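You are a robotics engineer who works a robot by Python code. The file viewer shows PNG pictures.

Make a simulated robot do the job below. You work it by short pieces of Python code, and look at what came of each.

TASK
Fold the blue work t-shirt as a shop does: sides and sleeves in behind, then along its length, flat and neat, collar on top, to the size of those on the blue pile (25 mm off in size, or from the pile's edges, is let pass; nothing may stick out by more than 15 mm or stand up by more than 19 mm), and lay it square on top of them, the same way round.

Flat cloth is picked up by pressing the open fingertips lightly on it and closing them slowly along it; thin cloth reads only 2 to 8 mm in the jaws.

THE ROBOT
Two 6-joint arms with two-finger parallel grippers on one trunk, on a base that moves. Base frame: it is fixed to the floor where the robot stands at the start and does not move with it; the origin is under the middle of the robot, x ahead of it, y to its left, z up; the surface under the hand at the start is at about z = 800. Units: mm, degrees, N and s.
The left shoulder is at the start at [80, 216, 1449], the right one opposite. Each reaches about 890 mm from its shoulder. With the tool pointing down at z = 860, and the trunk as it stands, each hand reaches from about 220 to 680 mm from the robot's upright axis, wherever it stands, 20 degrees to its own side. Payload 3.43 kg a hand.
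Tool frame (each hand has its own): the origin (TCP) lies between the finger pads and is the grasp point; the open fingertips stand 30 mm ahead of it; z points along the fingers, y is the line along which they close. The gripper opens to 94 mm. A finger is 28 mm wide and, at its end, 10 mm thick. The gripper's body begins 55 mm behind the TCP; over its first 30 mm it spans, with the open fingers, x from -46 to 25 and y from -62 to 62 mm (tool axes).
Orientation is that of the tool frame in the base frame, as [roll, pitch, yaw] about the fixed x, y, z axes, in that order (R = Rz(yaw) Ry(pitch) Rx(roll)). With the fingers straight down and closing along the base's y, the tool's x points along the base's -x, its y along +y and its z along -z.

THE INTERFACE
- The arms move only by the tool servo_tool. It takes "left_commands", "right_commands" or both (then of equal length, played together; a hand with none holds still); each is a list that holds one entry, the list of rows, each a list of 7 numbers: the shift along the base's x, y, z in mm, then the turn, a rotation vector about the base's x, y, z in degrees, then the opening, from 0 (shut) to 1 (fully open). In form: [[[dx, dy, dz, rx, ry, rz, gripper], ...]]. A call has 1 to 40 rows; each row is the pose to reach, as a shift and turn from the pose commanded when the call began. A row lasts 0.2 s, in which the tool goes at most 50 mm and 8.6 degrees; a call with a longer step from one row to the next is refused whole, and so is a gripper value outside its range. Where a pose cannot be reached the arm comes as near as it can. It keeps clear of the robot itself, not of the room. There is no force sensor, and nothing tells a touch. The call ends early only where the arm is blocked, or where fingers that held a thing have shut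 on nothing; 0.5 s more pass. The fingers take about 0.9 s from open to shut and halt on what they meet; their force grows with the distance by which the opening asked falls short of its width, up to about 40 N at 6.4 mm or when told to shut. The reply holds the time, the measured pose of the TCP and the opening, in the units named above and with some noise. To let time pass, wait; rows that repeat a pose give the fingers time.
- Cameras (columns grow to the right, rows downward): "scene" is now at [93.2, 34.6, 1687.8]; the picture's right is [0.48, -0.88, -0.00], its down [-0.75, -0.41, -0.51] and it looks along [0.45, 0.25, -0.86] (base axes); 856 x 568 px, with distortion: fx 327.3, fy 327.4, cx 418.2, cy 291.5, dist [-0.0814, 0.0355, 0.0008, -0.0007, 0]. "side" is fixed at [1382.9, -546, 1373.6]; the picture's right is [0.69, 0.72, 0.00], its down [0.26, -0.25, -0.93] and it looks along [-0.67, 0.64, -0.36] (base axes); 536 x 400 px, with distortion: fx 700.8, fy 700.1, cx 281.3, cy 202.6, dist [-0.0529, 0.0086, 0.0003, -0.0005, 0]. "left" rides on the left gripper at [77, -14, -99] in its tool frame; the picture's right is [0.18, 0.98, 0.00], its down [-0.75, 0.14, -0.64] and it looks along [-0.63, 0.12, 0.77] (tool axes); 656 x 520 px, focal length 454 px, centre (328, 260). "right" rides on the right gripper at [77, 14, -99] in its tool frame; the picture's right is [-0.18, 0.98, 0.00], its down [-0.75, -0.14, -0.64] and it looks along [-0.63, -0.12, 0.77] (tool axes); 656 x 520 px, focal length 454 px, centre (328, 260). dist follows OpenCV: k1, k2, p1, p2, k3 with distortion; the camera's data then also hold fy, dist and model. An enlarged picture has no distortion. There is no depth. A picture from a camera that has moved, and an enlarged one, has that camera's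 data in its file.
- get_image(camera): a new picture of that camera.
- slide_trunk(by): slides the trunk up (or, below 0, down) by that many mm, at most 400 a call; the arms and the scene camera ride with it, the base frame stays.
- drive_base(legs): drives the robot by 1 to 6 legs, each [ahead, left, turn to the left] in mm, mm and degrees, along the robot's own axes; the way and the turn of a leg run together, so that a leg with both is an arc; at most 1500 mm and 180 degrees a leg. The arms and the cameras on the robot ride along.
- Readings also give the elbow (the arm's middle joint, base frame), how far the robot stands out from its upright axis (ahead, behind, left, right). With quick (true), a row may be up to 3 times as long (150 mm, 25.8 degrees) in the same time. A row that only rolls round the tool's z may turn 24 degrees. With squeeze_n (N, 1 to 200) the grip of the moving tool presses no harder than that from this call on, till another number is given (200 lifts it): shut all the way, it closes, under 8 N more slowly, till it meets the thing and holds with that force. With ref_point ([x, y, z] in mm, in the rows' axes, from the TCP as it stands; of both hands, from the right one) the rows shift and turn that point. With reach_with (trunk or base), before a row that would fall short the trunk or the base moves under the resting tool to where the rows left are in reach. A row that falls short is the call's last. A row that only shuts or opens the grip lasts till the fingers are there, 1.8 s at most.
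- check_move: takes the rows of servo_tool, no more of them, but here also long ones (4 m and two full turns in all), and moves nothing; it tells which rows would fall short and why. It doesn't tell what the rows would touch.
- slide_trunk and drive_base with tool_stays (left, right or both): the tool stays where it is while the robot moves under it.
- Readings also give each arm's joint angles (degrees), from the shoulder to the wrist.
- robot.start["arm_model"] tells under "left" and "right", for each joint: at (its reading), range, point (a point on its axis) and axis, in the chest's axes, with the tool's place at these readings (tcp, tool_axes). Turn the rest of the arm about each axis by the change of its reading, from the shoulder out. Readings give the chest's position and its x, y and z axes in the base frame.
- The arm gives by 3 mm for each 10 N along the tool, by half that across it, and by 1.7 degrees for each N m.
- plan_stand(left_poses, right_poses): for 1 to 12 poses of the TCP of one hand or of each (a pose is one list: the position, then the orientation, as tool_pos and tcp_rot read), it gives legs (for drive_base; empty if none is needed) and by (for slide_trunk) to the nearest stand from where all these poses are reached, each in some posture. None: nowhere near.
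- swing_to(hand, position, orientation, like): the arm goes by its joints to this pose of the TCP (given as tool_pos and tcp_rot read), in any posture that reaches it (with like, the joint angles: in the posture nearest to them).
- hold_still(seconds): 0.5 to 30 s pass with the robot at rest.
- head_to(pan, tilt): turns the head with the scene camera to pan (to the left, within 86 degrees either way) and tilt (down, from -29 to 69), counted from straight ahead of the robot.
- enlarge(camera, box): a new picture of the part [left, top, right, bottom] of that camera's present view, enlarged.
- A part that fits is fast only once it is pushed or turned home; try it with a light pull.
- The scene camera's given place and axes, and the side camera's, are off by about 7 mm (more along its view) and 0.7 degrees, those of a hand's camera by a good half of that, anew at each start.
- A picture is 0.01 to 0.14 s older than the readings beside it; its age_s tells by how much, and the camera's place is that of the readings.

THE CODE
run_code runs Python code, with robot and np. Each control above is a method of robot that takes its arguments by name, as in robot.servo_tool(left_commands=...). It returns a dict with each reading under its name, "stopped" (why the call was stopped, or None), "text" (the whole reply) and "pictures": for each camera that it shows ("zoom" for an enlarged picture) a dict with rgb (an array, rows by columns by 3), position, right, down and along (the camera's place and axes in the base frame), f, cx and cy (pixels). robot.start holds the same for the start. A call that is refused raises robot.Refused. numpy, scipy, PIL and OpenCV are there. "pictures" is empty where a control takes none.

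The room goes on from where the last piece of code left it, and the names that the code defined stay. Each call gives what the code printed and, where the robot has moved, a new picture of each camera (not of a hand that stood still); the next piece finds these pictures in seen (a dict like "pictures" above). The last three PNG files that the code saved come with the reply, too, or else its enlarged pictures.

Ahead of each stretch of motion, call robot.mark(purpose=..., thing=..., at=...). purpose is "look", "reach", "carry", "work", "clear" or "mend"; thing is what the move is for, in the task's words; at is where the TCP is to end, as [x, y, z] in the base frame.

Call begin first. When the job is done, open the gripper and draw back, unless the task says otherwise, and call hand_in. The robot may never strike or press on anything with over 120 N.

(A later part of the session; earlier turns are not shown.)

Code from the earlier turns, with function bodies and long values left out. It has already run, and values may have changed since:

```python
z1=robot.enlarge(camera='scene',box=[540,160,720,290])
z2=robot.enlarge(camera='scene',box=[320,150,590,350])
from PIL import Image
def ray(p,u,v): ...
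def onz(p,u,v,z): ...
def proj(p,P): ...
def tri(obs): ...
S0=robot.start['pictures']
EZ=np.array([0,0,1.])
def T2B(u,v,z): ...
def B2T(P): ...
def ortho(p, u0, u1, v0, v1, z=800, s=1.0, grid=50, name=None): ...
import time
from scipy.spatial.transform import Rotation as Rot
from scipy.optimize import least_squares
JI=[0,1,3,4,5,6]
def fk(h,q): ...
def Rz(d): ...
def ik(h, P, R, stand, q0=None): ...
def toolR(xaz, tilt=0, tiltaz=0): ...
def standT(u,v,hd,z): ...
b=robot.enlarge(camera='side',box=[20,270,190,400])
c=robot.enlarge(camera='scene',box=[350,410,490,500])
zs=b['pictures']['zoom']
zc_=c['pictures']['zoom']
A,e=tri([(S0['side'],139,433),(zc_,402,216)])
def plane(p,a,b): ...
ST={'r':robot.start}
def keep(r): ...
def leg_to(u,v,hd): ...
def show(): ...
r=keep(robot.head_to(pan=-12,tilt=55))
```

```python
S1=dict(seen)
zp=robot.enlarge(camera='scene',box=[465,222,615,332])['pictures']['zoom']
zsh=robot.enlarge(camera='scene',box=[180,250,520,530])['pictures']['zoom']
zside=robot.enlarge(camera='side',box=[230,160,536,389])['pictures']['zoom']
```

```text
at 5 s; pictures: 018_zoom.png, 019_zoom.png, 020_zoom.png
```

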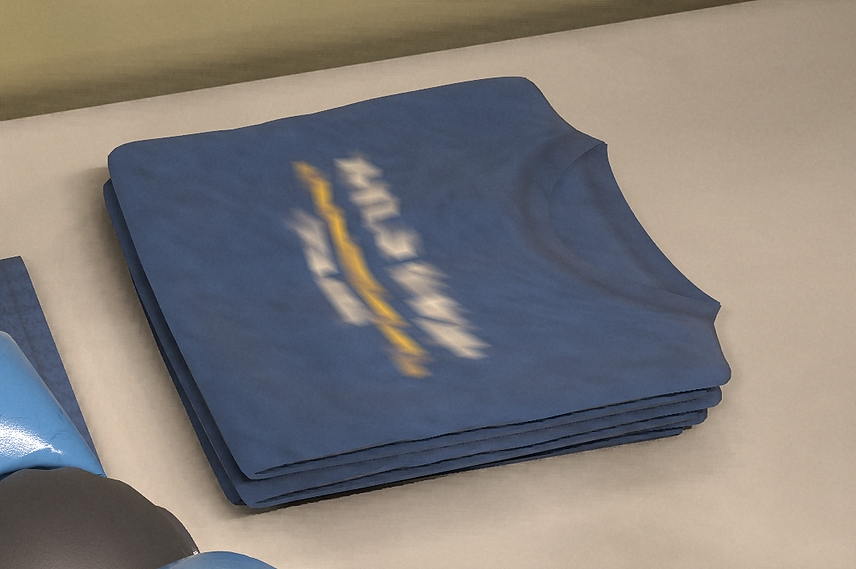

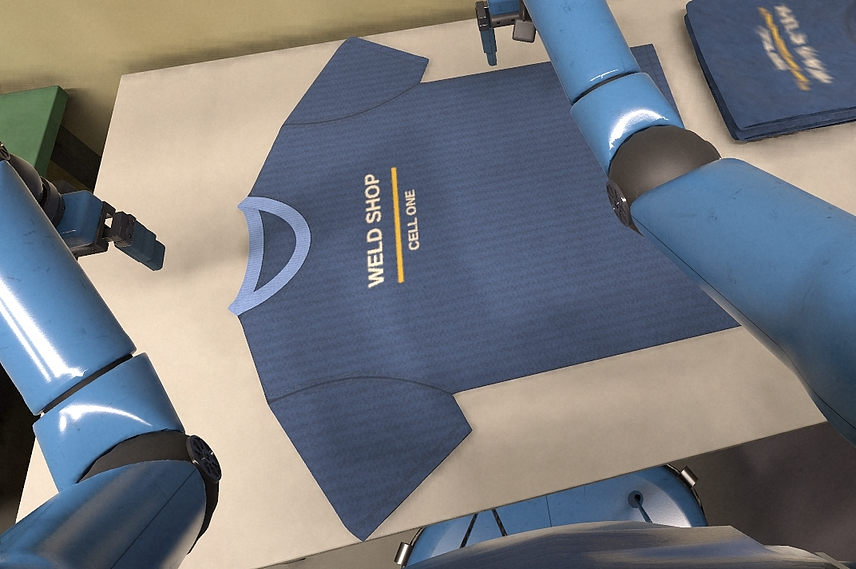

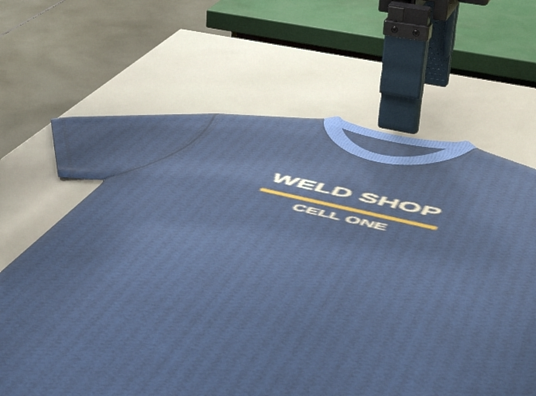

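```python
Z1=z1['pictures']['zoom']; Z2=z2['pictures']['zoom']
CAL={c:np.zeros(6) for c in ('scene','side','left','right')}
def corr(p,cam,x=None):
    x=CAL[cam] if x is None else x
    A=np.stack([p['right'],p['down'],p['along']],1)
    A2=A@Rot.from_rotvec(np.radians(x[3:])).as_matrix()
    q=dict(p); q['position']=np.array(p['position'])+A@x[:3]; q['right'],q['down'],q['along']=A2.T
    return q
OBS=[]
def ob(p,cam,sig,**k):
    for n,uv in k.items(): OBS.append((p,cam,n,np.array(uv,float),sig))
ob(Z2,'scene',1.5,fsl=(399,107),fa=(382,130),fh=(684,163),nh=(708,486),na=(330,436),nsl=(341,475),nst=(204,528),fs=(218,130),ns=(139,380),sf=(327,206),sn=(304,318),tfl=(61,37))
ob(Z1,'scene',1.5,pnf=(576,247),pnn=(626,378),fh=(59,211))
ob(zsh,'scene',1.5,fsl=(429,59),fa=(420,82),fh=(652,44),na=(453,394),nsl=(472,430),nst=(362,541),fs=(284,124),ns=(268,403),sf=(394,168),sn=(401,282),tfl=(122,75),kf=(238,206),kn=(228,308))
ob(zp,'scene',1.5,pnf=(607,145),pnn=(720,304),fh=(21,256))
ob(zside,'side',1.5,nst=(51,119),nsl=(59,179),na=(103,180),ns=(215,114),sn=(261,189),sf=(437,228),tnl=(181,29),kn=(331,117),kf=(470,141))
ob(S0['side'],'side',1,nh=(153,384))
ob(S0['scene'],'scene',1,tnl=(252,318),tfr=(740,207),tnr=(855,405))
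ob(S1['scene'],'scene',1,tfr=(630,218))
ob(S0['left'],'left',1.5,na=(57,100),ns=(400,105),sn=(208,268))
ob(S1['left'],'left',1.5,kn=(231,17),kf=(220,223),fs=(153,324))
ob(S0['right'],'right',1.5,nh=(286,90))
FLAT={'fsl':3,'fa':3,'fh':3,'nh':3,'na':3,'nsl':4,'nst':3,'fs':3,'ns':3,'sf':5,'sn':5,'kf':4,'kn':4,'tfl':0,'tnl':0,'tfr':0,'tnr':0}
KNOWN={}
def bundle():
    names=sorted({o[2] for o in OBS}-set(KNOWN)); cams=list(CAL)
    x0=[np.zeros(24),[800.]]
    for n in names:
        o=[o for o in OBS if o[2]==n][0]; x0.append(onz(o[0],*o[3],803 if n in FLAT else 850))
    x0=np.concatenate(x0)
    def f(x):
        res=[]; P=dict(zip(names,x[25:].reshape(-1,3))); P.update(KNOWN); cc={}
        for p,cam,n,uv,s in OBS:
            if id(p) not in cc: i=cams.index(cam); cc[id(p)]=corr(p,cam,x[6*i:6*i+6])
            res+=list((proj(cc[id(p)],P[n])-uv)/s)
        for i,c in enumerate(cams):
            k=1 if c in('scene','side') else .55
            res+=list(x[6*i:6*i+6]/(k*np.array([5,5,8,.5,.5,.5])))
        for n in names:
            if n in FLAT: res.append((P[n][2]-x[24]-FLAT[n])/1.5)
        res.append((x[24]-800)/10)
        return np.array(res)
    s=least_squares(f,x0,loss='soft_l1')
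    cov=np.linalg.inv(s.jac.T@s.jac)
    for i,c in enumerate(cams): CAL[c]=s.x[6*i:6*i+6]; print(c,CAL[c].round(2))
    print('table z',s.x[24].round(1),'+-',np.sqrt(cov[24,24]).round(1),'rms',np.sqrt(np.mean(s.fun**2)).round(2))
    r=s.fun[:2*len(OBS)].reshape(-1,2)
    print('big',[(o[1],o[2],rr.round(1)) for o,rr in zip(OBS,r) if np.abs(rr).max()>2])
    P=dict(zip(names,s.x[25:].reshape(-1,3)))
    for n in names: print(n,B2T(P[n]).round(1),end='; ')
    return P,s.x[24]
PT,ZT=bundle()
```

```text
scene [ 4.9  -4.12  8.28  0.86  0.27  0.35]
side [-3.03 -1.46  1.86  0.2  -0.34 -0.37]
left [ 2.94 -0.09  0.81  0.03  0.21 -0.02]
right [ 1.78 -0.9  -0.48  0.06  0.09  0.04]
table z 801.7 +- 3.8 rms 0.53
big [('side', 'kn', array([ 4.2, -0.5]))]
fa [1098.1   55.5  804.7]; fh [1093.7 -358.9  804.8]; fs [1063.6  282.2  804.7]; fsl [1146.9   36.3  804.8]; kf [928.5 343.7 805.2]; kn [772.9 345.  805.4]; na [597.8  58.1 805. ]; nh [ 597.6 -354.7  805. ]; ns [638.6 286.6 804.8]; nsl [553.   39.7 805. ]; nst [469.6 175.  805.5]; pnf [1068.1 -773.4  846.5]; pnn [ 923.2 -774.4  847.2]; sf [940.9 110.4 806.6]; sn [756.5 111.4 806.9]; tfl [1230.9  560.9  801.8]; tfr [ 1219.5 -1136.2   801.7]; tnl [474.2 565.1 802. ]; tnr [  462.8 -1126.3   801.7];
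at 5 s; pictures: none, as the robot has not moved
```

```python
ortho(corr(zp,'scene'),800,1200,-830,-370,843,2,20,'o1.png')
ortho(corr(Z1,'scene'),800,1200,-830,-370,843,2,20,'o2.png')
ortho(corr(zsh,'scene'),430,1260,-450,450,805,1.1,50,'o3.png');
for n,a_,b_ in [('FL',(160,147),(113,150)),('FR',(528,181),(528,79)),('NR',(611,423),(730,376)),('NRlow',(580,459),(706,417)),('collar',(492,318),(540,232))]:
    P,e=tri([(corr(Z1,'scene'),*a_),(corr(zp,'scene'),*b_)]); print(n,B2T(P).round(),e)
```

```text
FL [1133. -432.  854.] [0.5, 0.5]
FR [1129. -740.  860.] [0.1, 0.1]
NR [ 864. -741.  858.] [0.1, 0.1]
NRlow [ 861. -743.  817.] [0.5, 0.5]
collar [1070. -760.  754.] [0.3, 0.3]
at 5 s; pictures: o1.png, o2.png, o3.png
```

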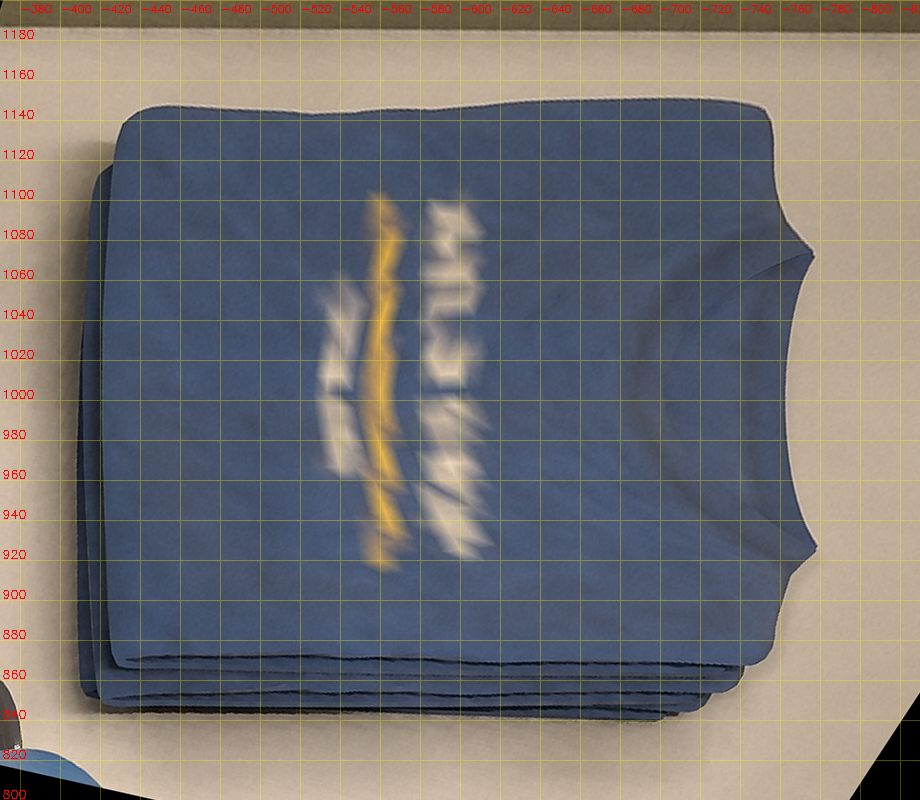

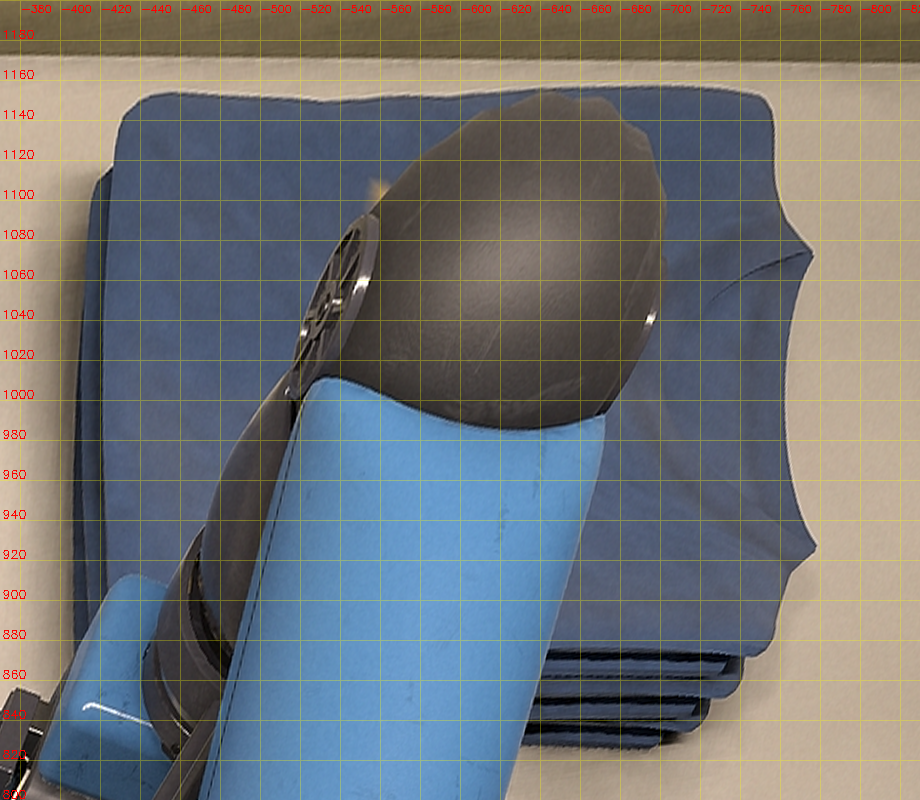

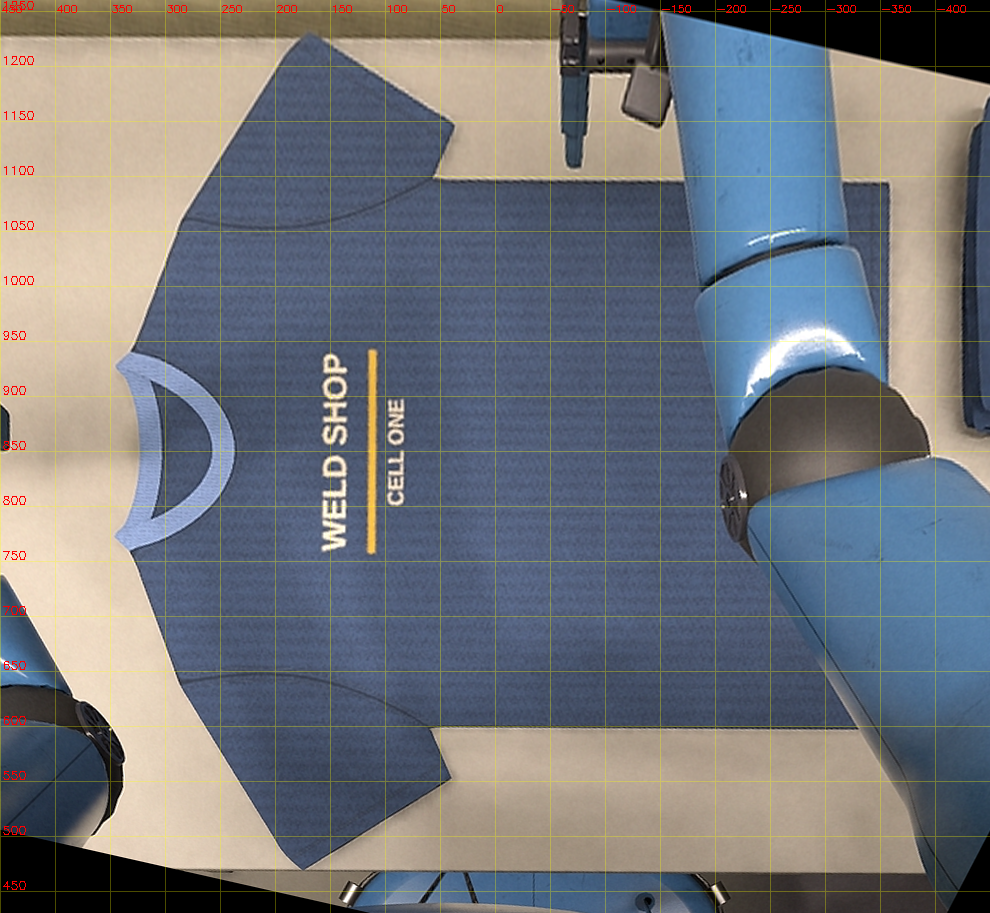

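```python
from scipy.spatial.transform import Slerp
CMD={}
def rpy2R(a): return Rot.from_euler('xyz',a,degrees=True).as_matrix()
def sync(hands=('left','right')):
    r=ST['r']
    for h in hands:
        g=CMD[h][2] if h in CMD else 1.0
        CMD[h]=[np.array(r[h+'_tool_pos'],float),rpy2R(r[h+'_tcp_rot']),g]
def stand_now():
    r=ST['r']; x,y,h=r['robot x, y, heading']; c=r['chest position']; return (c[0],c[1],h,c[2])
def seg(a,b,n,ease=True):
    # a,b: [P(base),R,g]
    s=Slerp([0,1],Rot.from_matrix([a[1],b[1]])); out=[]
    for i in range(1,n+1):
        t=i/n
        if ease: t=0.5*t+0.5*(0.5-0.5*np.cos(np.pi*t))
        out.append([a[0]+(b[0]-a[0])*t,s(min(t,1)).as_matrix(),a[2]+(b[2]-a[2])*t])
    return out
def rows(h,path):
    P0,R0,_=CMD[h]
    return [[float(x) for x in np.r_[P-P0,np.degrees(Rot.from_matrix(R@R0.T).as_rotvec()),min(1,max(0,g))]] for P,R,g in path]
def args(L,R):
    k={}
    if L: k['left_commands']=[rows('left',L)]
    if R: k['right_commands']=[rows('right',R)]
    return k
def chk(L=None,R=None): print(robot.check_move(**args(L,R))['text'])
def go(L=None,R=None,**kw):
    r=keep(robot.servo_tool(**args(L,R),**kw))
    for h,p in (('left',L),('right',R)):
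        if p:
            CMD[h]=[p[-1][0].copy(),p[-1][1].copy(),p[-1][2]]
            e=np.array(r[h+'_tool_pos'])-CMD[h][0]
            ea=np.degrees(Rot.from_matrix(rpy2R(r[h+'_tcp_rot'])@CMD[h][1].T).magnitude())
            print(h,'err',B2T(e).round(1),round(ea,1),'open',r[h+'_opening'])
    if r.get('stopped'): print(r['text']); sync()
    return r
def pose(u,v,z,R,mm): return [T2B(u,v,z),R,mm/94.]
def mark(p,u,v,z,thing='blue work t-shirt'): robot.mark(purpose=p,thing=thing,at=[float(x) for x in T2B(u,v,z)])
sync()
RL=toolR(90); RR=toolR(270)
L=seg(CMD['left'],pose(985,287,1045,RL,60),15); R=seg(CMD['right'],pose(985,-336,1045,RR,60),15)
chk(L,R)
for h,v,Rr in (('left',287,RL),('right',-336,RR)):
    s=list(stand_now()); s[3]=1288
    print(ik(h,T2B(985,v,828),Rr,s))
```

```text
every row is in reach
(array([ 9.17496724e+00,  4.74066308e+01,  0.00000000e+00,  4.25263743e+01,
        6.23390151e-03, -8.99463687e+01, -9.91682259e+01]), 3.732556135155826e-13, array([ 550.14911356,  451.79999313, 1070.22689862]), array([ 827.41340198,  606.57056501, 1033.00047   ]))
(array([ 8.93234225e+00,  4.72437609e+01,  0.00000000e+00,  4.28405865e+01,
       -3.29485094e-03, -9.01011370e+01, -9.89303953e+01]), 2.4345043226723897e-13, array([ 728.68953021,  -39.8560759 , 1069.38817087]), array([1040.35185862,   21.14159548, 1033.0000318 ]))
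at 5 s; pictures: scene, side
```

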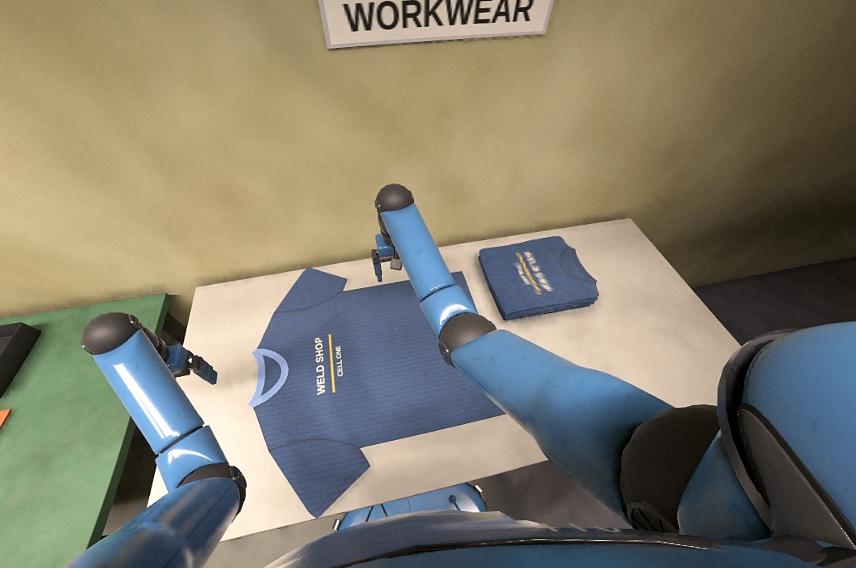

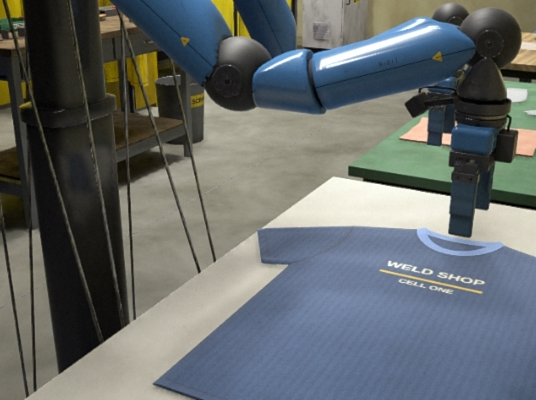

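```python
mark('reach',985,287,830)
r=go(L,R)
S2={c:robot.get_image(camera=c)['pictures'][c] for c in ('left','right','scene')}; r2=r
r=keep(robot.slide_trunk(by=-160)); sync(); show()
Image.fromarray(np.hstack([S2['left']['rgb'],S2['right']['rgb']])).save('o1.png')
```

```text
left err [0.3 0.  0.3] 0.2 open 59.9
right err [-0.6 -0.2  0.3] 0.3 open 59.9
t 10.9 stand [304.7 -23.3] 0.0 chest z 1288.6 head [-12.1, 54.9]
left [984.1 287.  886.3] [-179.8, 0.0, 110.2] open 59.9 q [9.4, 46.9, 0.0, 54.0, 0.0, -101.0, -99.0] elbow [ 670.  236. 1068.]
right [ 984.6 -335.7  886.1] [180.0, 0.1, -69.8] open 59.9 q [8.7, 47.0, 0.0, 53.7, 0.1, -100.7, -99.1] elbow [ 669. -286. 1069.]
at 11 s; pictures: scene, right, left, side, o1.png
```

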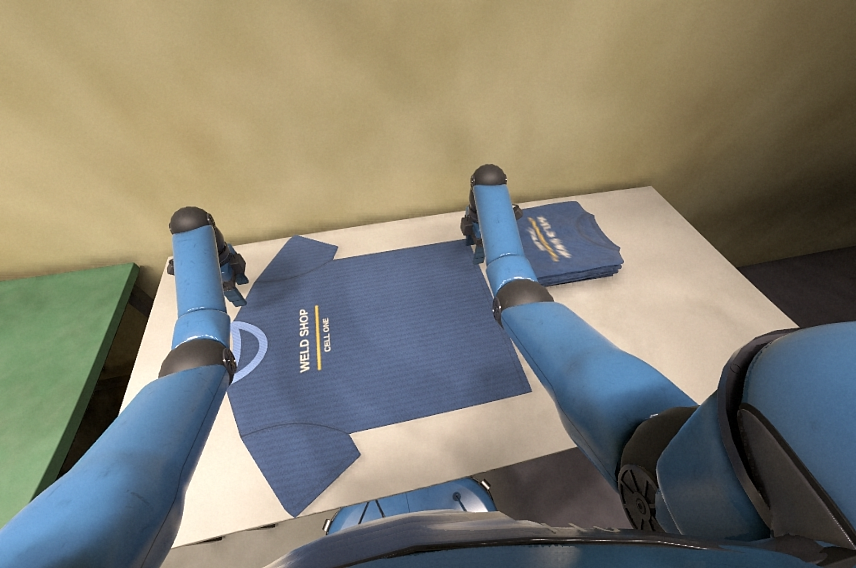

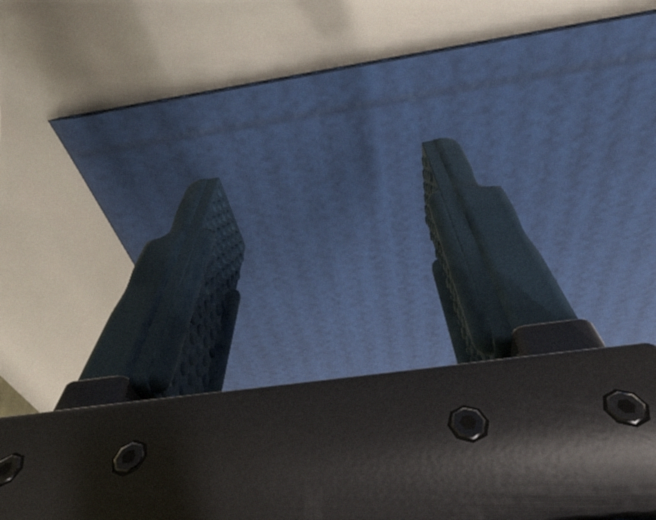

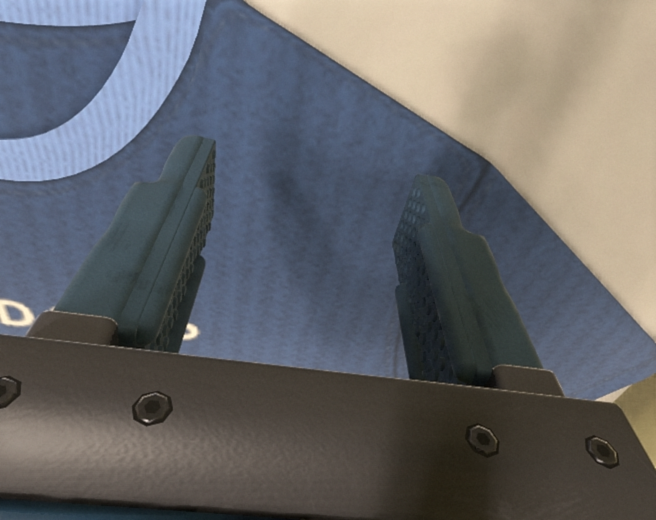

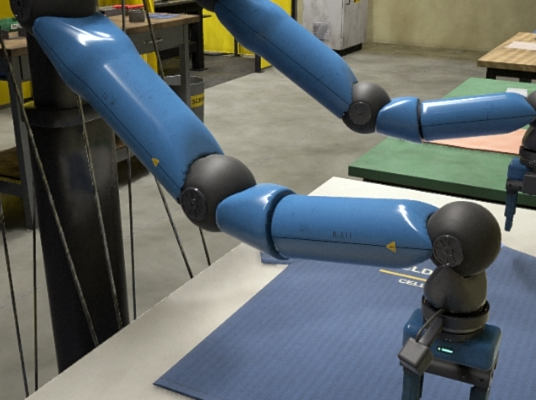

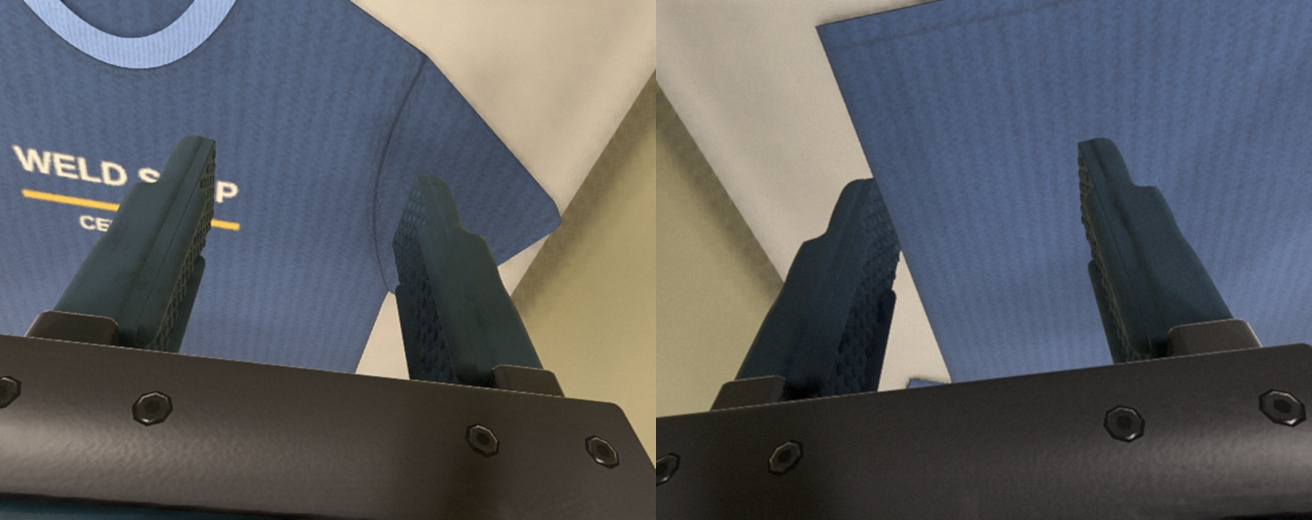

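```python
S3=dict(seen)
ob(S2['left'],'left',1.5,fs=(425,52),sf=(239,227),sn=(23,192),fa=(389,291))
ob(S3['left'],'left',1.5,fs=(488,160))
ob(S2['right'],'right',1.5,fh=(161,27))
ob(S3['right'],'right',1.5,fh=(50,121))
ob(S3['scene'],'scene',1,nh=(531,392),nst=(294,517),nsl=(361,455),ns=(241,438),sn=(320,370),sf=(316.5,305.5),fsl=(338.5,245),tfr=(652,186))
PT,ZT=bundle()
print()
r=ST['r']
for h in ('left','right'):
    P=np.array(r[h+'_tool_pos']); Rm=rpy2R(r[h+'_tcp_rot'])
    for s in (-1,1):
        print(h,s,[proj(c,P+Rm@np.array([13,s*30,30])).round() for c in (S3[h],corr(S3[h],h))])
a=ortho(corr(S3['left'],'left'),900,1120,180,380,ZT+5,2.5,20)
b=ortho(corr(S3['right'],'right'),900,1120,-420,-220,ZT+5,2.5,20)
Image.fromarray(np.hstack([a,b])).save('o1.png')
```

```text
scene [ 2.4  -8.45  6.67  0.65  0.33  0.26]
side [-2.47 -0.34  1.99  0.23 -0.32 -0.44]
left [5.23 0.21 2.   0.11 0.23 0.07]
right [ 2.2   0.23  1.79  0.04  0.1  -0.08]
table z 800.9 +- 2.8 rms 0.57
big [('side', 'kn', array([ 4. , -0.5]))]
fa [1098.8   57.2  803.8]; fh [1095.  -358.4  803.8]; fs [1061.2  285.3  804.2]; fsl [1148.4   37.9  803.9]; kf [928.6 346.1 804.3]; kn [773.  347.6 804.5]; na [598.5  60.1 803.8]; nh [ 599.4 -354.9  804.4]; ns [639.1 288.9 804. ]; nsl [553.3  41.3 804.2]; nst [469.9 177.5 804.6]; pnf [1067.6 -771.2  849. ]; pnn [ 923.  -772.5  850.1]; sf [941.7 111.9 806. ]; sn [757.  113.4 806. ]; tfl [1229.8  562.5  800.9]; tfr [ 1221.4 -1137.9   801. ]; tnl [474.3 567.7 801.2]; tnr [  465.3 -1132.4   800.9]; 
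left -1 [array([241., 139.]), array([220., 138.])]
left 1 [array([429., 171.]), array([412., 170.])]
right -1 [array([230., 176.]), array([221., 174.])]
right 1 [array([417., 144.]), array([410., 143.])]
at 11 s; pictures: o1.png
```

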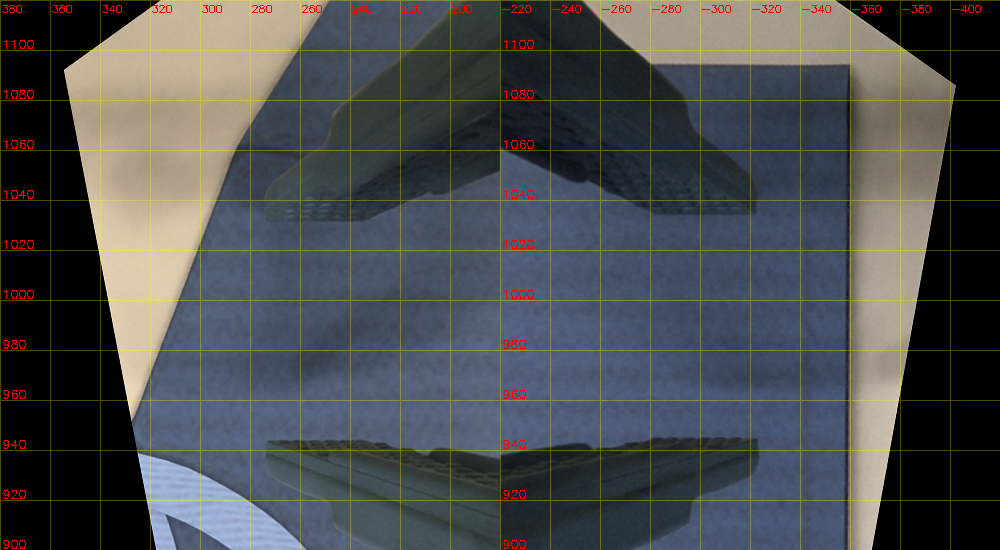

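```python
L=seg(CMD['left'],pose(985,288,840,RL,60),4,False); L+=seg(L[-1],pose(985,288,831,RL,60),3,False)
R=seg(CMD['right'],pose(984,-337,840,RR,60),4,False); R+=seg(R[-1],pose(984,-337,831,RR,60),3,False)
t0=time.time(); r=go(L,R); print(time.time()-t0); show()
```

```text
left err [0.7 0.1 1.3] 0.4 open 59.9
right err [ 0.2 -0.8  1.6] 0.3 open 59.9
11.497771978378296
t 12.4 stand [304.7 -23.3] 0.0 chest z 1288.7 head [-12.1, 54.9]
left [985.7 288.1 832.3] [179.8, 0.1, 109.7] open 59.9 q [9.5, 47.3, 0.0, 43.4, 0.1, -90.5, -99.6] elbow [ 671.  237. 1070.]
right [ 984.2 -337.8  832.6] [-180.0, 0.1, -70.3] open 59.9 q [8.9, 47.4, 0.0, 43.2, 0.1, -90.7, -98.8] elbow [ 671. -288. 1071.]
at 12 s; pictures: scene, right, left, side
```

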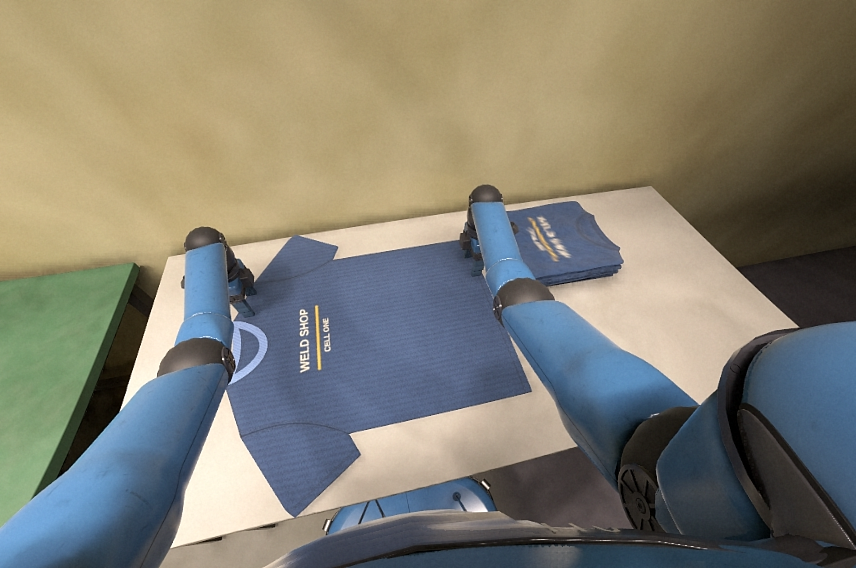

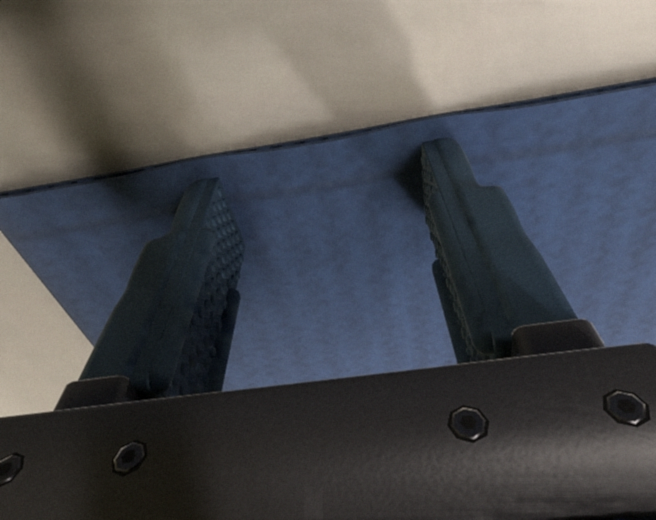

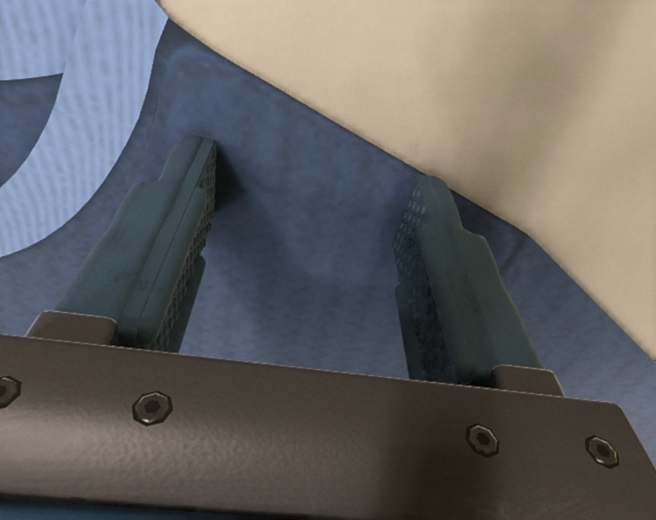

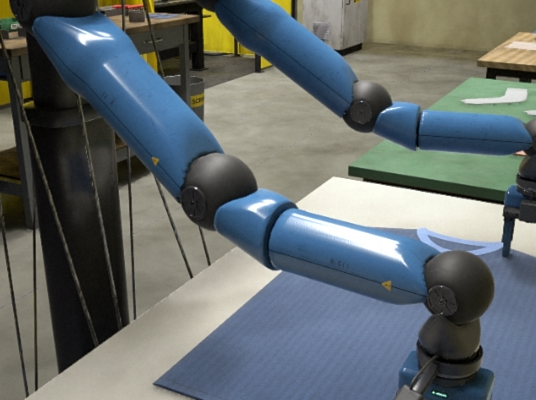

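```python
def grip(h,mm,n,dz=0):
    a=CMD[h]; b=[a[0]+EZ*dz,a[1],mm/94.]; return seg(a,b,n,False)
mark('work',985,288,831)
r=go(grip('left',28,6,-0.5),grip('right',28,6,-0.3)); show()
```

```text
left err [0.1 0.  1.7] 0.4 open 26.6
right err [ 0.3 -0.6  1.9] 0.5 open 26.0
t 15.8 stand [304.7 -23.3] 0.0 chest z 1288.6 head [-12.1, 54.9]
left [985.1 288.  832.2] [179.9, 0.3, 109.7] open 26.6 q [9.6, 47.5, 0.0, 42.9, 0.3, -90.5, -99.7] elbow [ 673.  237. 1071.]
right [ 984.3 -337.6  832.6] [-179.7, -0.1, -70.4] open 26.0 q [8.9, 47.2, 0.0, 43.5, 0.0, -90.5, -98.7] elbow [ 670. -288. 1070.]
at 16 s; pictures: scene, right, left, side
```

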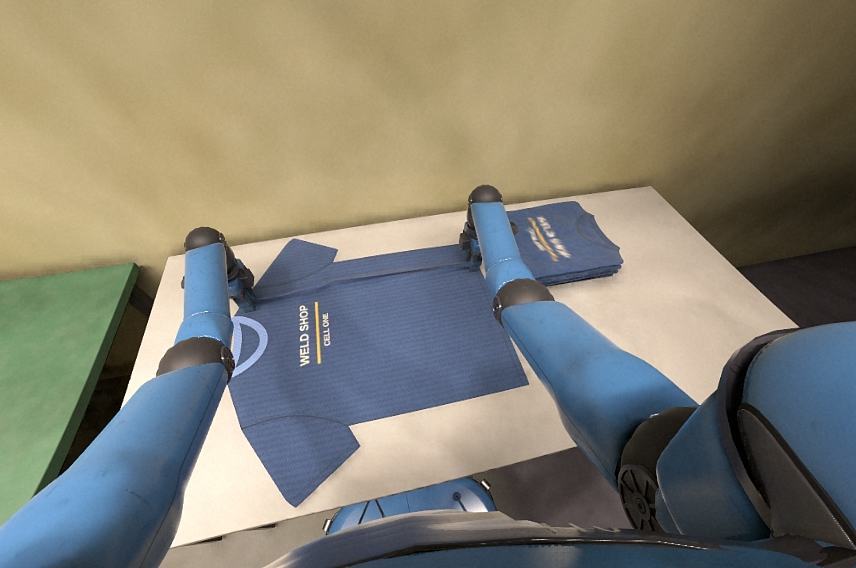

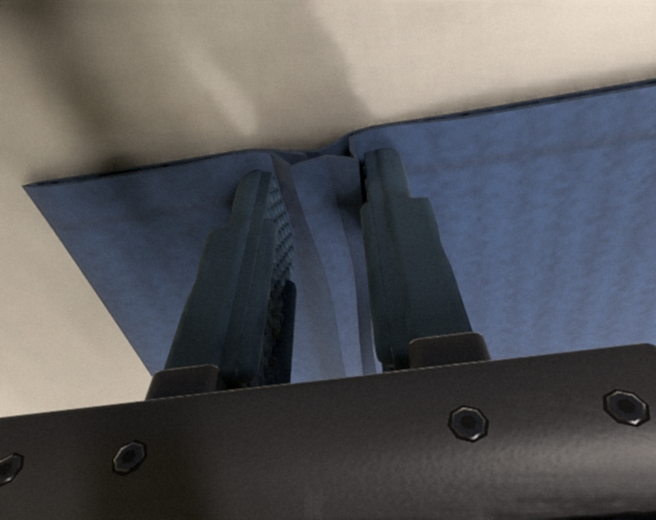

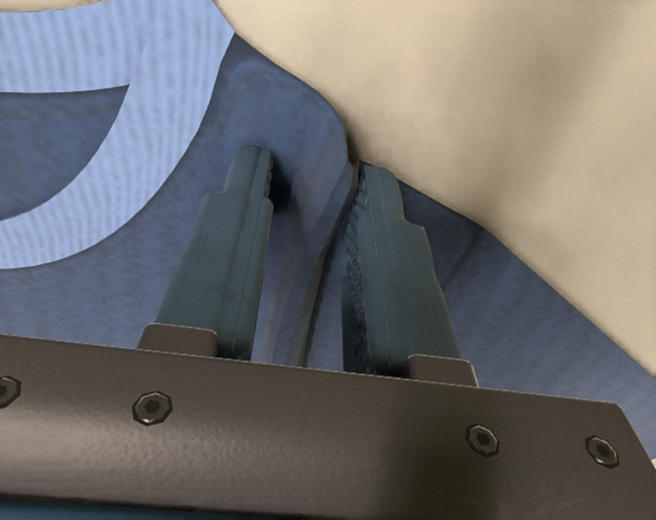

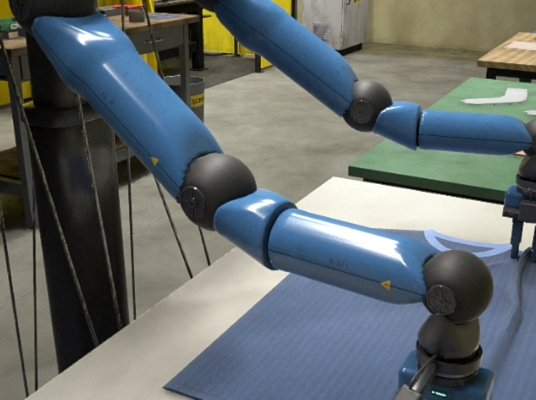

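```python
a=robot.enlarge(camera='right',box=[220,100,420,260])
b=robot.enlarge(camera='left',box=[230,70,450,250])
```

```text
at 16 s; pictures: 033_zoom.png, 034_zoom.png
```

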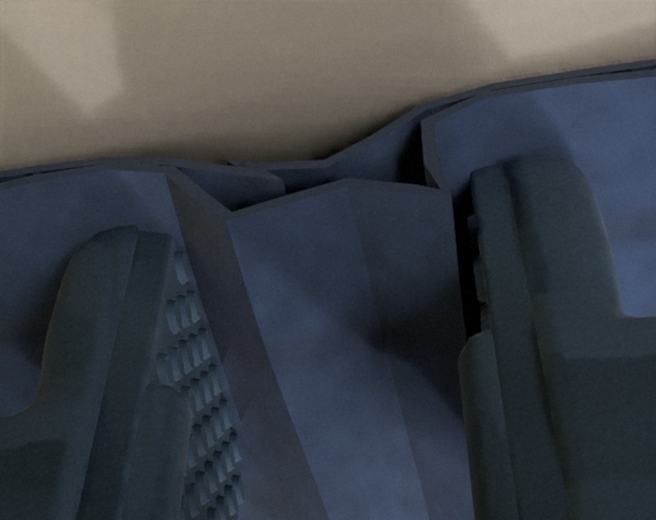

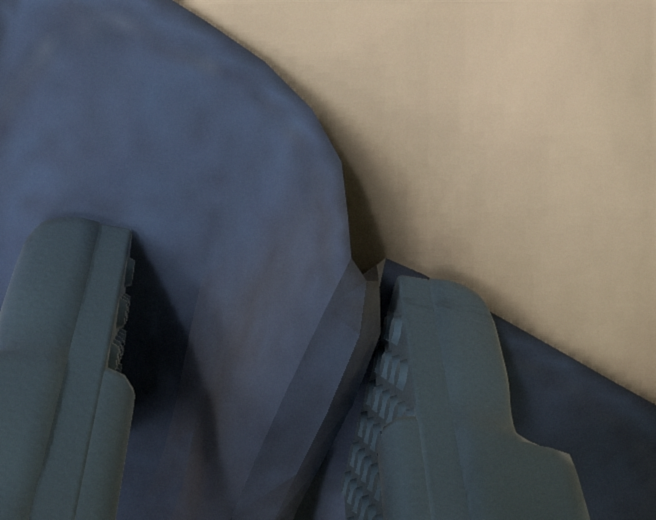

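```python
L=grip('left',0,5); R=grip('right',0,5)
r=go(L+L[-1:],R+R[-1:]); show()
a=robot.enlarge(camera='right',box=[220,100,420,260])
b=robot.enlarge(camera='left',box=[230,70,450,250])
```

```text
left err [-0.  -0.   1.8] 0.5 open 5.3
right err [ 0.1 -0.5  2. ] 0.5 open 6.4
t 23.3 stand [304.7 -23.3] 0.0 chest z 1288.5 head [-12.1, 54.9]
left [985.  288.  832.3] [179.6, 0.0, 109.7] open 5.3 q [9.5, 47.0, 0.0, 43.9, 0.0, -90.5, -99.6] elbow [ 670.  237. 1069.]
right [ 984.1 -337.5  832.7] [-179.8, -0.1, -70.4] open 6.4 q [8.8, 47.3, 0.0, 43.4, 0.0, -90.6, -98.7] elbow [ 670. -288. 1070.]
at 23 s; pictures: scene, right, left, side, 036_zoom.png, 037_zoom.png
```

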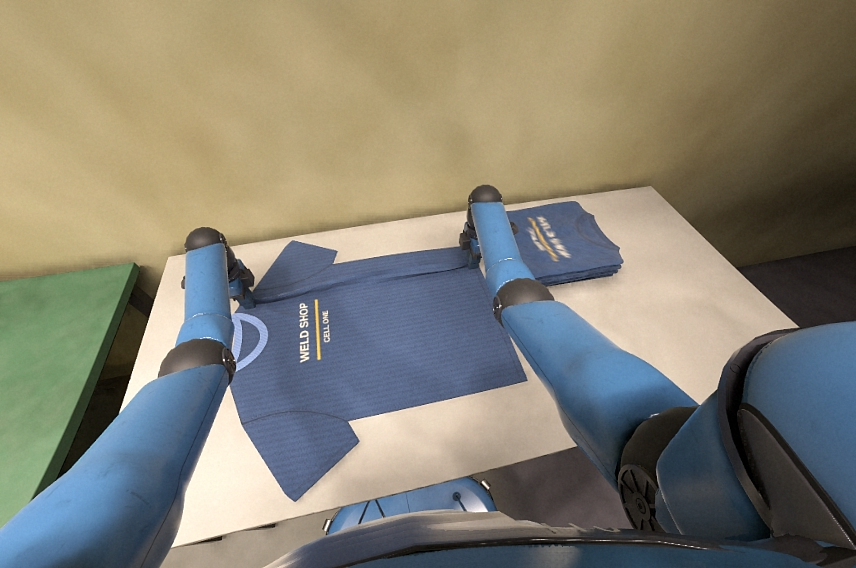

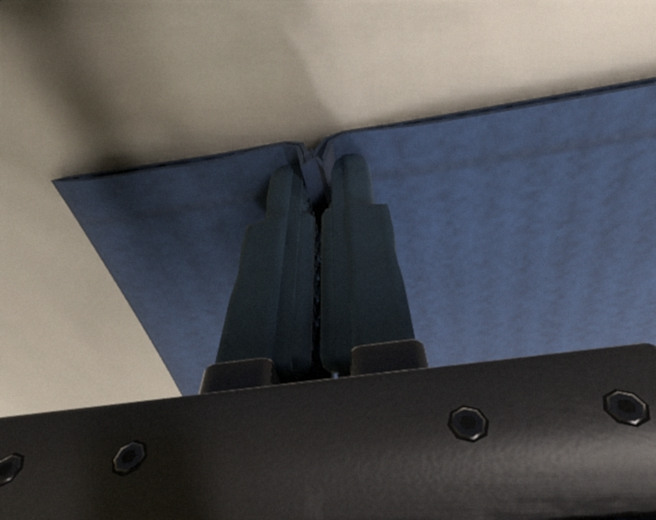

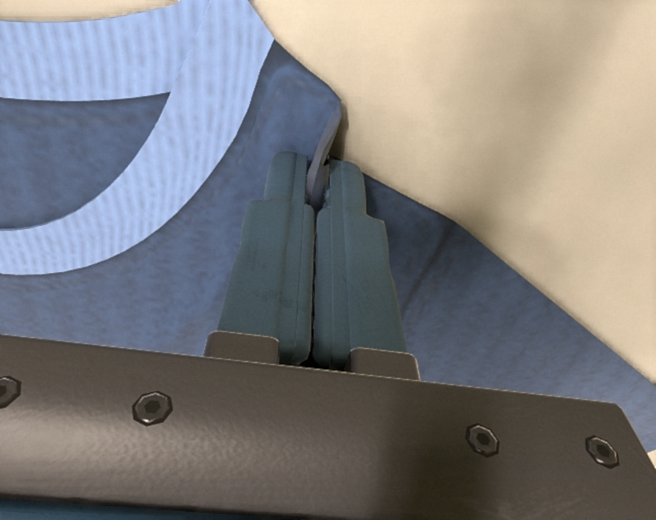

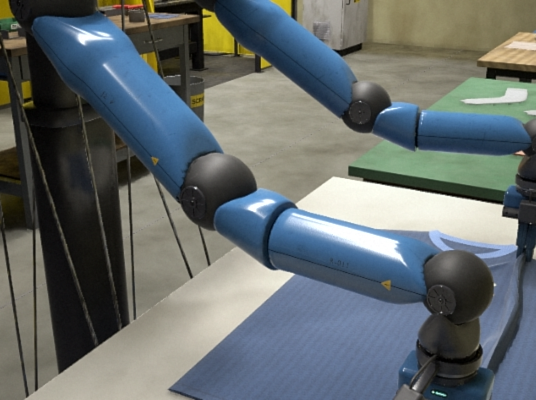

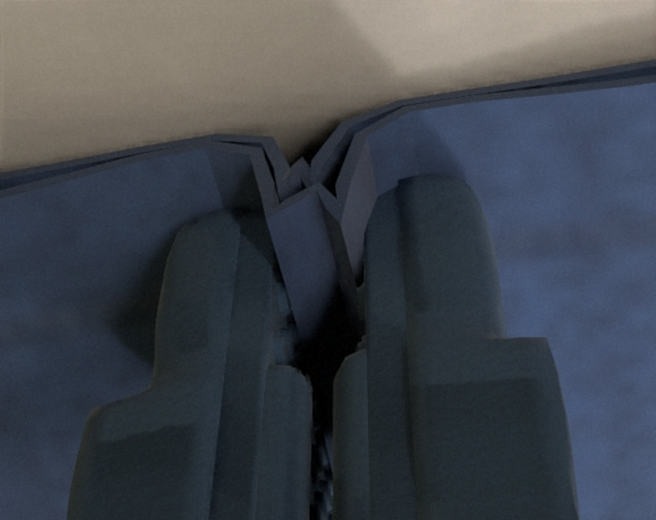

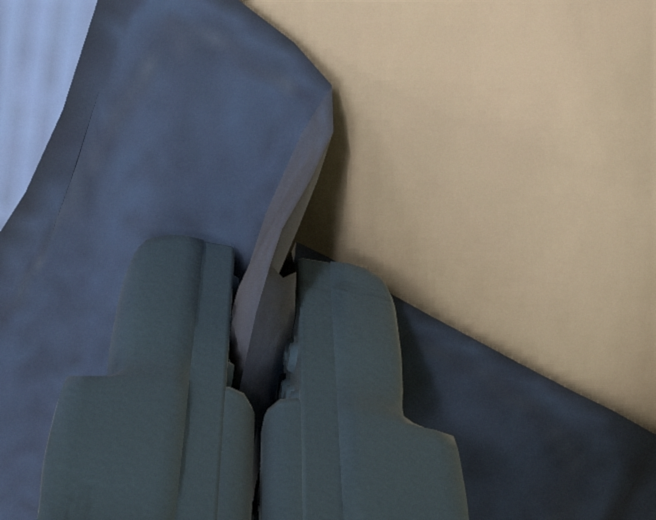

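```python
def tip(u,v,h,R,mm=0): # pose from fingertip place
    P=T2B(u,v,801+h)-30*R[:,2]; return [P,R,mm/94.]
def test(h,path,st,step=1):
    q=ST['r'][h+'_joint angles']
    C=Rz(st[2]); c=np.array([st[0],st[1],0])
    for P,R,g in path[::step]:
        q,e,el,w=ik(h,P,R,st,q)
        print(h,B2T(P).round(),'e',round(e),'q',q[JI].round().astype(int),'elbow(rel)',(C.T@(el-c)).round().astype(int))
up=[(985,140,0),(1005,250,22),(1030,370,45),(1065,525,70)]
dn=[(1065,525,70),(1000,470,70),(900,400,68),(780,300,65),(670,200,58),(590,100,52),(530,12,48)]
test('left',[tip(u,288,h,toolR(90,t,0)) for u,h,t in up],standT(305,-23,0,1430))
print()
test('left',[tip(u,288,h,toolR(90,t,0)) for u,h,t in dn],standT(135,-23,0,1430))
mark('work',1040,288,1340)
L=grip('left',0,2,12); R=grip('right',0,2,12)
r=go(L,R)
r=keep(robot.slide_trunk(by=140)); sync(); show()
```

```text
left [985. 288. 971.] e 0 q [  9  47  44   0 -91 -99] elbow(rel) [ 366  261 1210]
left [ 994.  288. 1079.] e 0 q [ 10  36  81   4 -95 -99] elbow(rel) [ 317  258 1157]
left [1009.  288. 1192.] e 0 q [ 11  33  99   8 -88 -98] elbow(rel) [ 306  261 1148]
left [1037.  288. 1336.] e 0 q [ 12  38 106  11 -75 -97] elbow(rel) [ 329  267 1170]

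left [1037.  288. 1336.] e 0 q [   9   62   55   11  -48 -100] elbow(rel) [ 413  266 1293]
left [ 972.  288. 1281.] e 0 q [  10   46   77   11  -54 -100] elbow(rel) [ 363  264 1207]
left [ 872.  288. 1212.] e 0 q [  12   28   99   12  -60 -101] elbow(rel) [ 277  256 1127]
left [ 753.  288. 1114.] e 0 q [  15    6  115   16  -57 -106] elbow(rel) [ 149  234 1073]
left [ 645.  288. 1017.] e 0 q [  20  -12  119   22  -53 -115] elbow(rel) [  41  201 1068]
left [566. 288. 919.] e 0 q [  27  -23  113   30  -45 -129] elbow(rel) [ -14  169 1081]
left [508. 288. 833.] e 0 q [  34  -26  101   41  -40 -148] elbow(rel) [ -25  144 1089]
left err [ 0.3 -0.3 -1.2] 0.4 open 5.0
right err [-0.4 -0.1 -0.9] 0.4 open 6.2
t 26.4 stand [304.7 -23.3] 0.0 chest z 1428.4 head [-12.1, 54.9]
left [986.  287.3 980. ] [179.8, 0.0, 109.7] open 5.0 q [9.4, 46.8, 0.0, 46.0, 0.0, -92.5, -99.6] elbow [ 670.  236. 1207.]
right [ 984.3 -337.6  981. ] [-180.0, 0.0, -70.4] open 6.2 q [8.9, 46.8, 0.0, 46.1, 0.0, -92.9, -98.7] elbow [ 668. -287. 1207.]
at 26 s; pictures: scene, right, left, side
```

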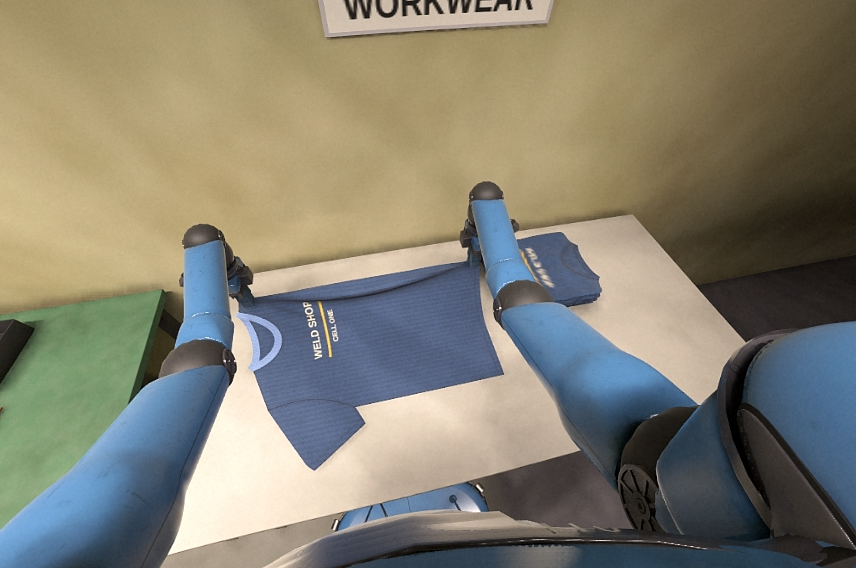

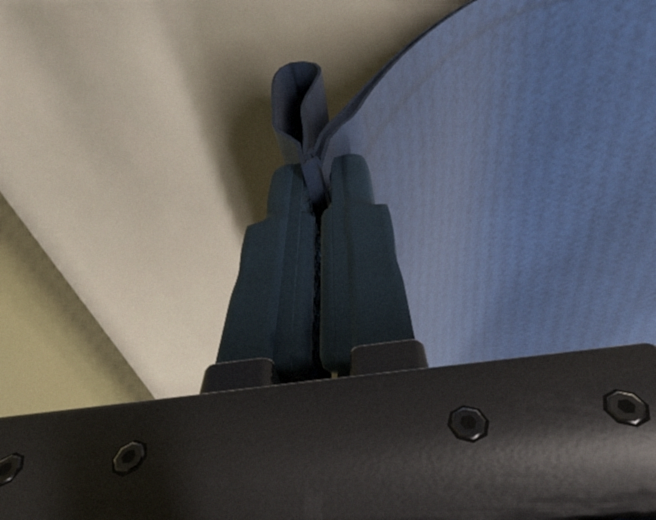

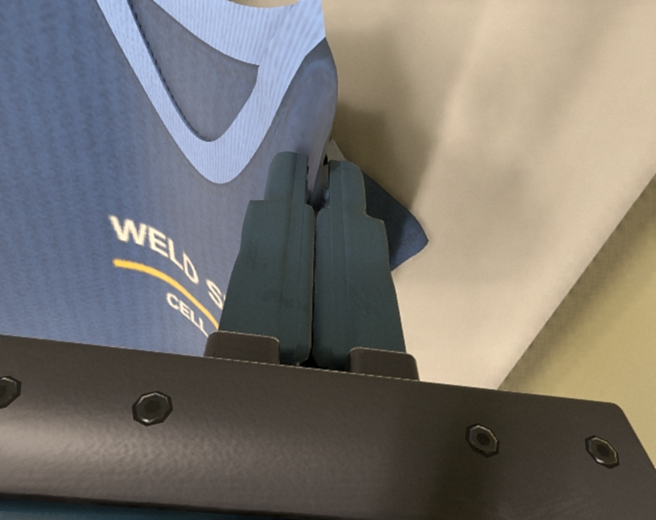

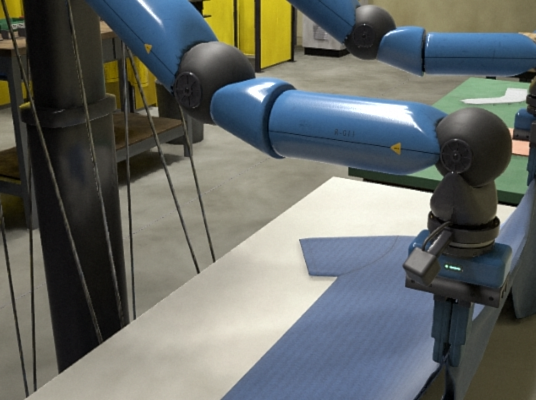

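```python
from scipy.interpolate import PchipInterpolator
def curve(keys,n,ease=0.6):
    K=np.array(keys,float); d=np.r_[0,np.cumsum(np.linalg.norm(np.diff(K[:,:2],axis=0),axis=1))]
    f=PchipInterpolator(d/d[-1],K); t=np.arange(1,n+1)/n
    t=(1-ease)*t+ease*(0.5-0.5*np.cos(np.pi*t)); return f(np.clip(t,0,1))
K=curve([(985,150,0),(1005,260,24),(1035,390,52),(1065,525,76)],16)
L=[tip(u,288,h,toolR(90,t,0)) for u,h,t in K]; R=[tip(u,-337.5,h,toolR(270,t,0)) for u,h,t in K]
print(robot.check_move(**args(L,R))['text'])
r=go(L,R); show()
```

```text
every row is in reach
left err [-0.2  0.   1.5] 0.5 open 4.8
right err [0.1 0.2 0.9] 0.3 open 5.9
t 30.9 stand [304.7 -23.3] 0.0 chest z 1428.4 head [-12.1, 54.9]
left [1035.7  288.  1334.8] [104.3, 0.2, 109.7] open 4.8 q [12.6, 35.7, 0.0, 107.0, 13.3, -67.9, -98.1] elbow [ 620.  242. 1156.]
right [1036.  -337.3 1334.2] [-104.1, -0.3, -69.9] open 5.9 q [11.7, 35.6, 0.0, 106.9, 12.6, -67.3, -98.2] elbow [ 619. -291. 1155.]
at 31 s; pictures: scene, right, left, side
```

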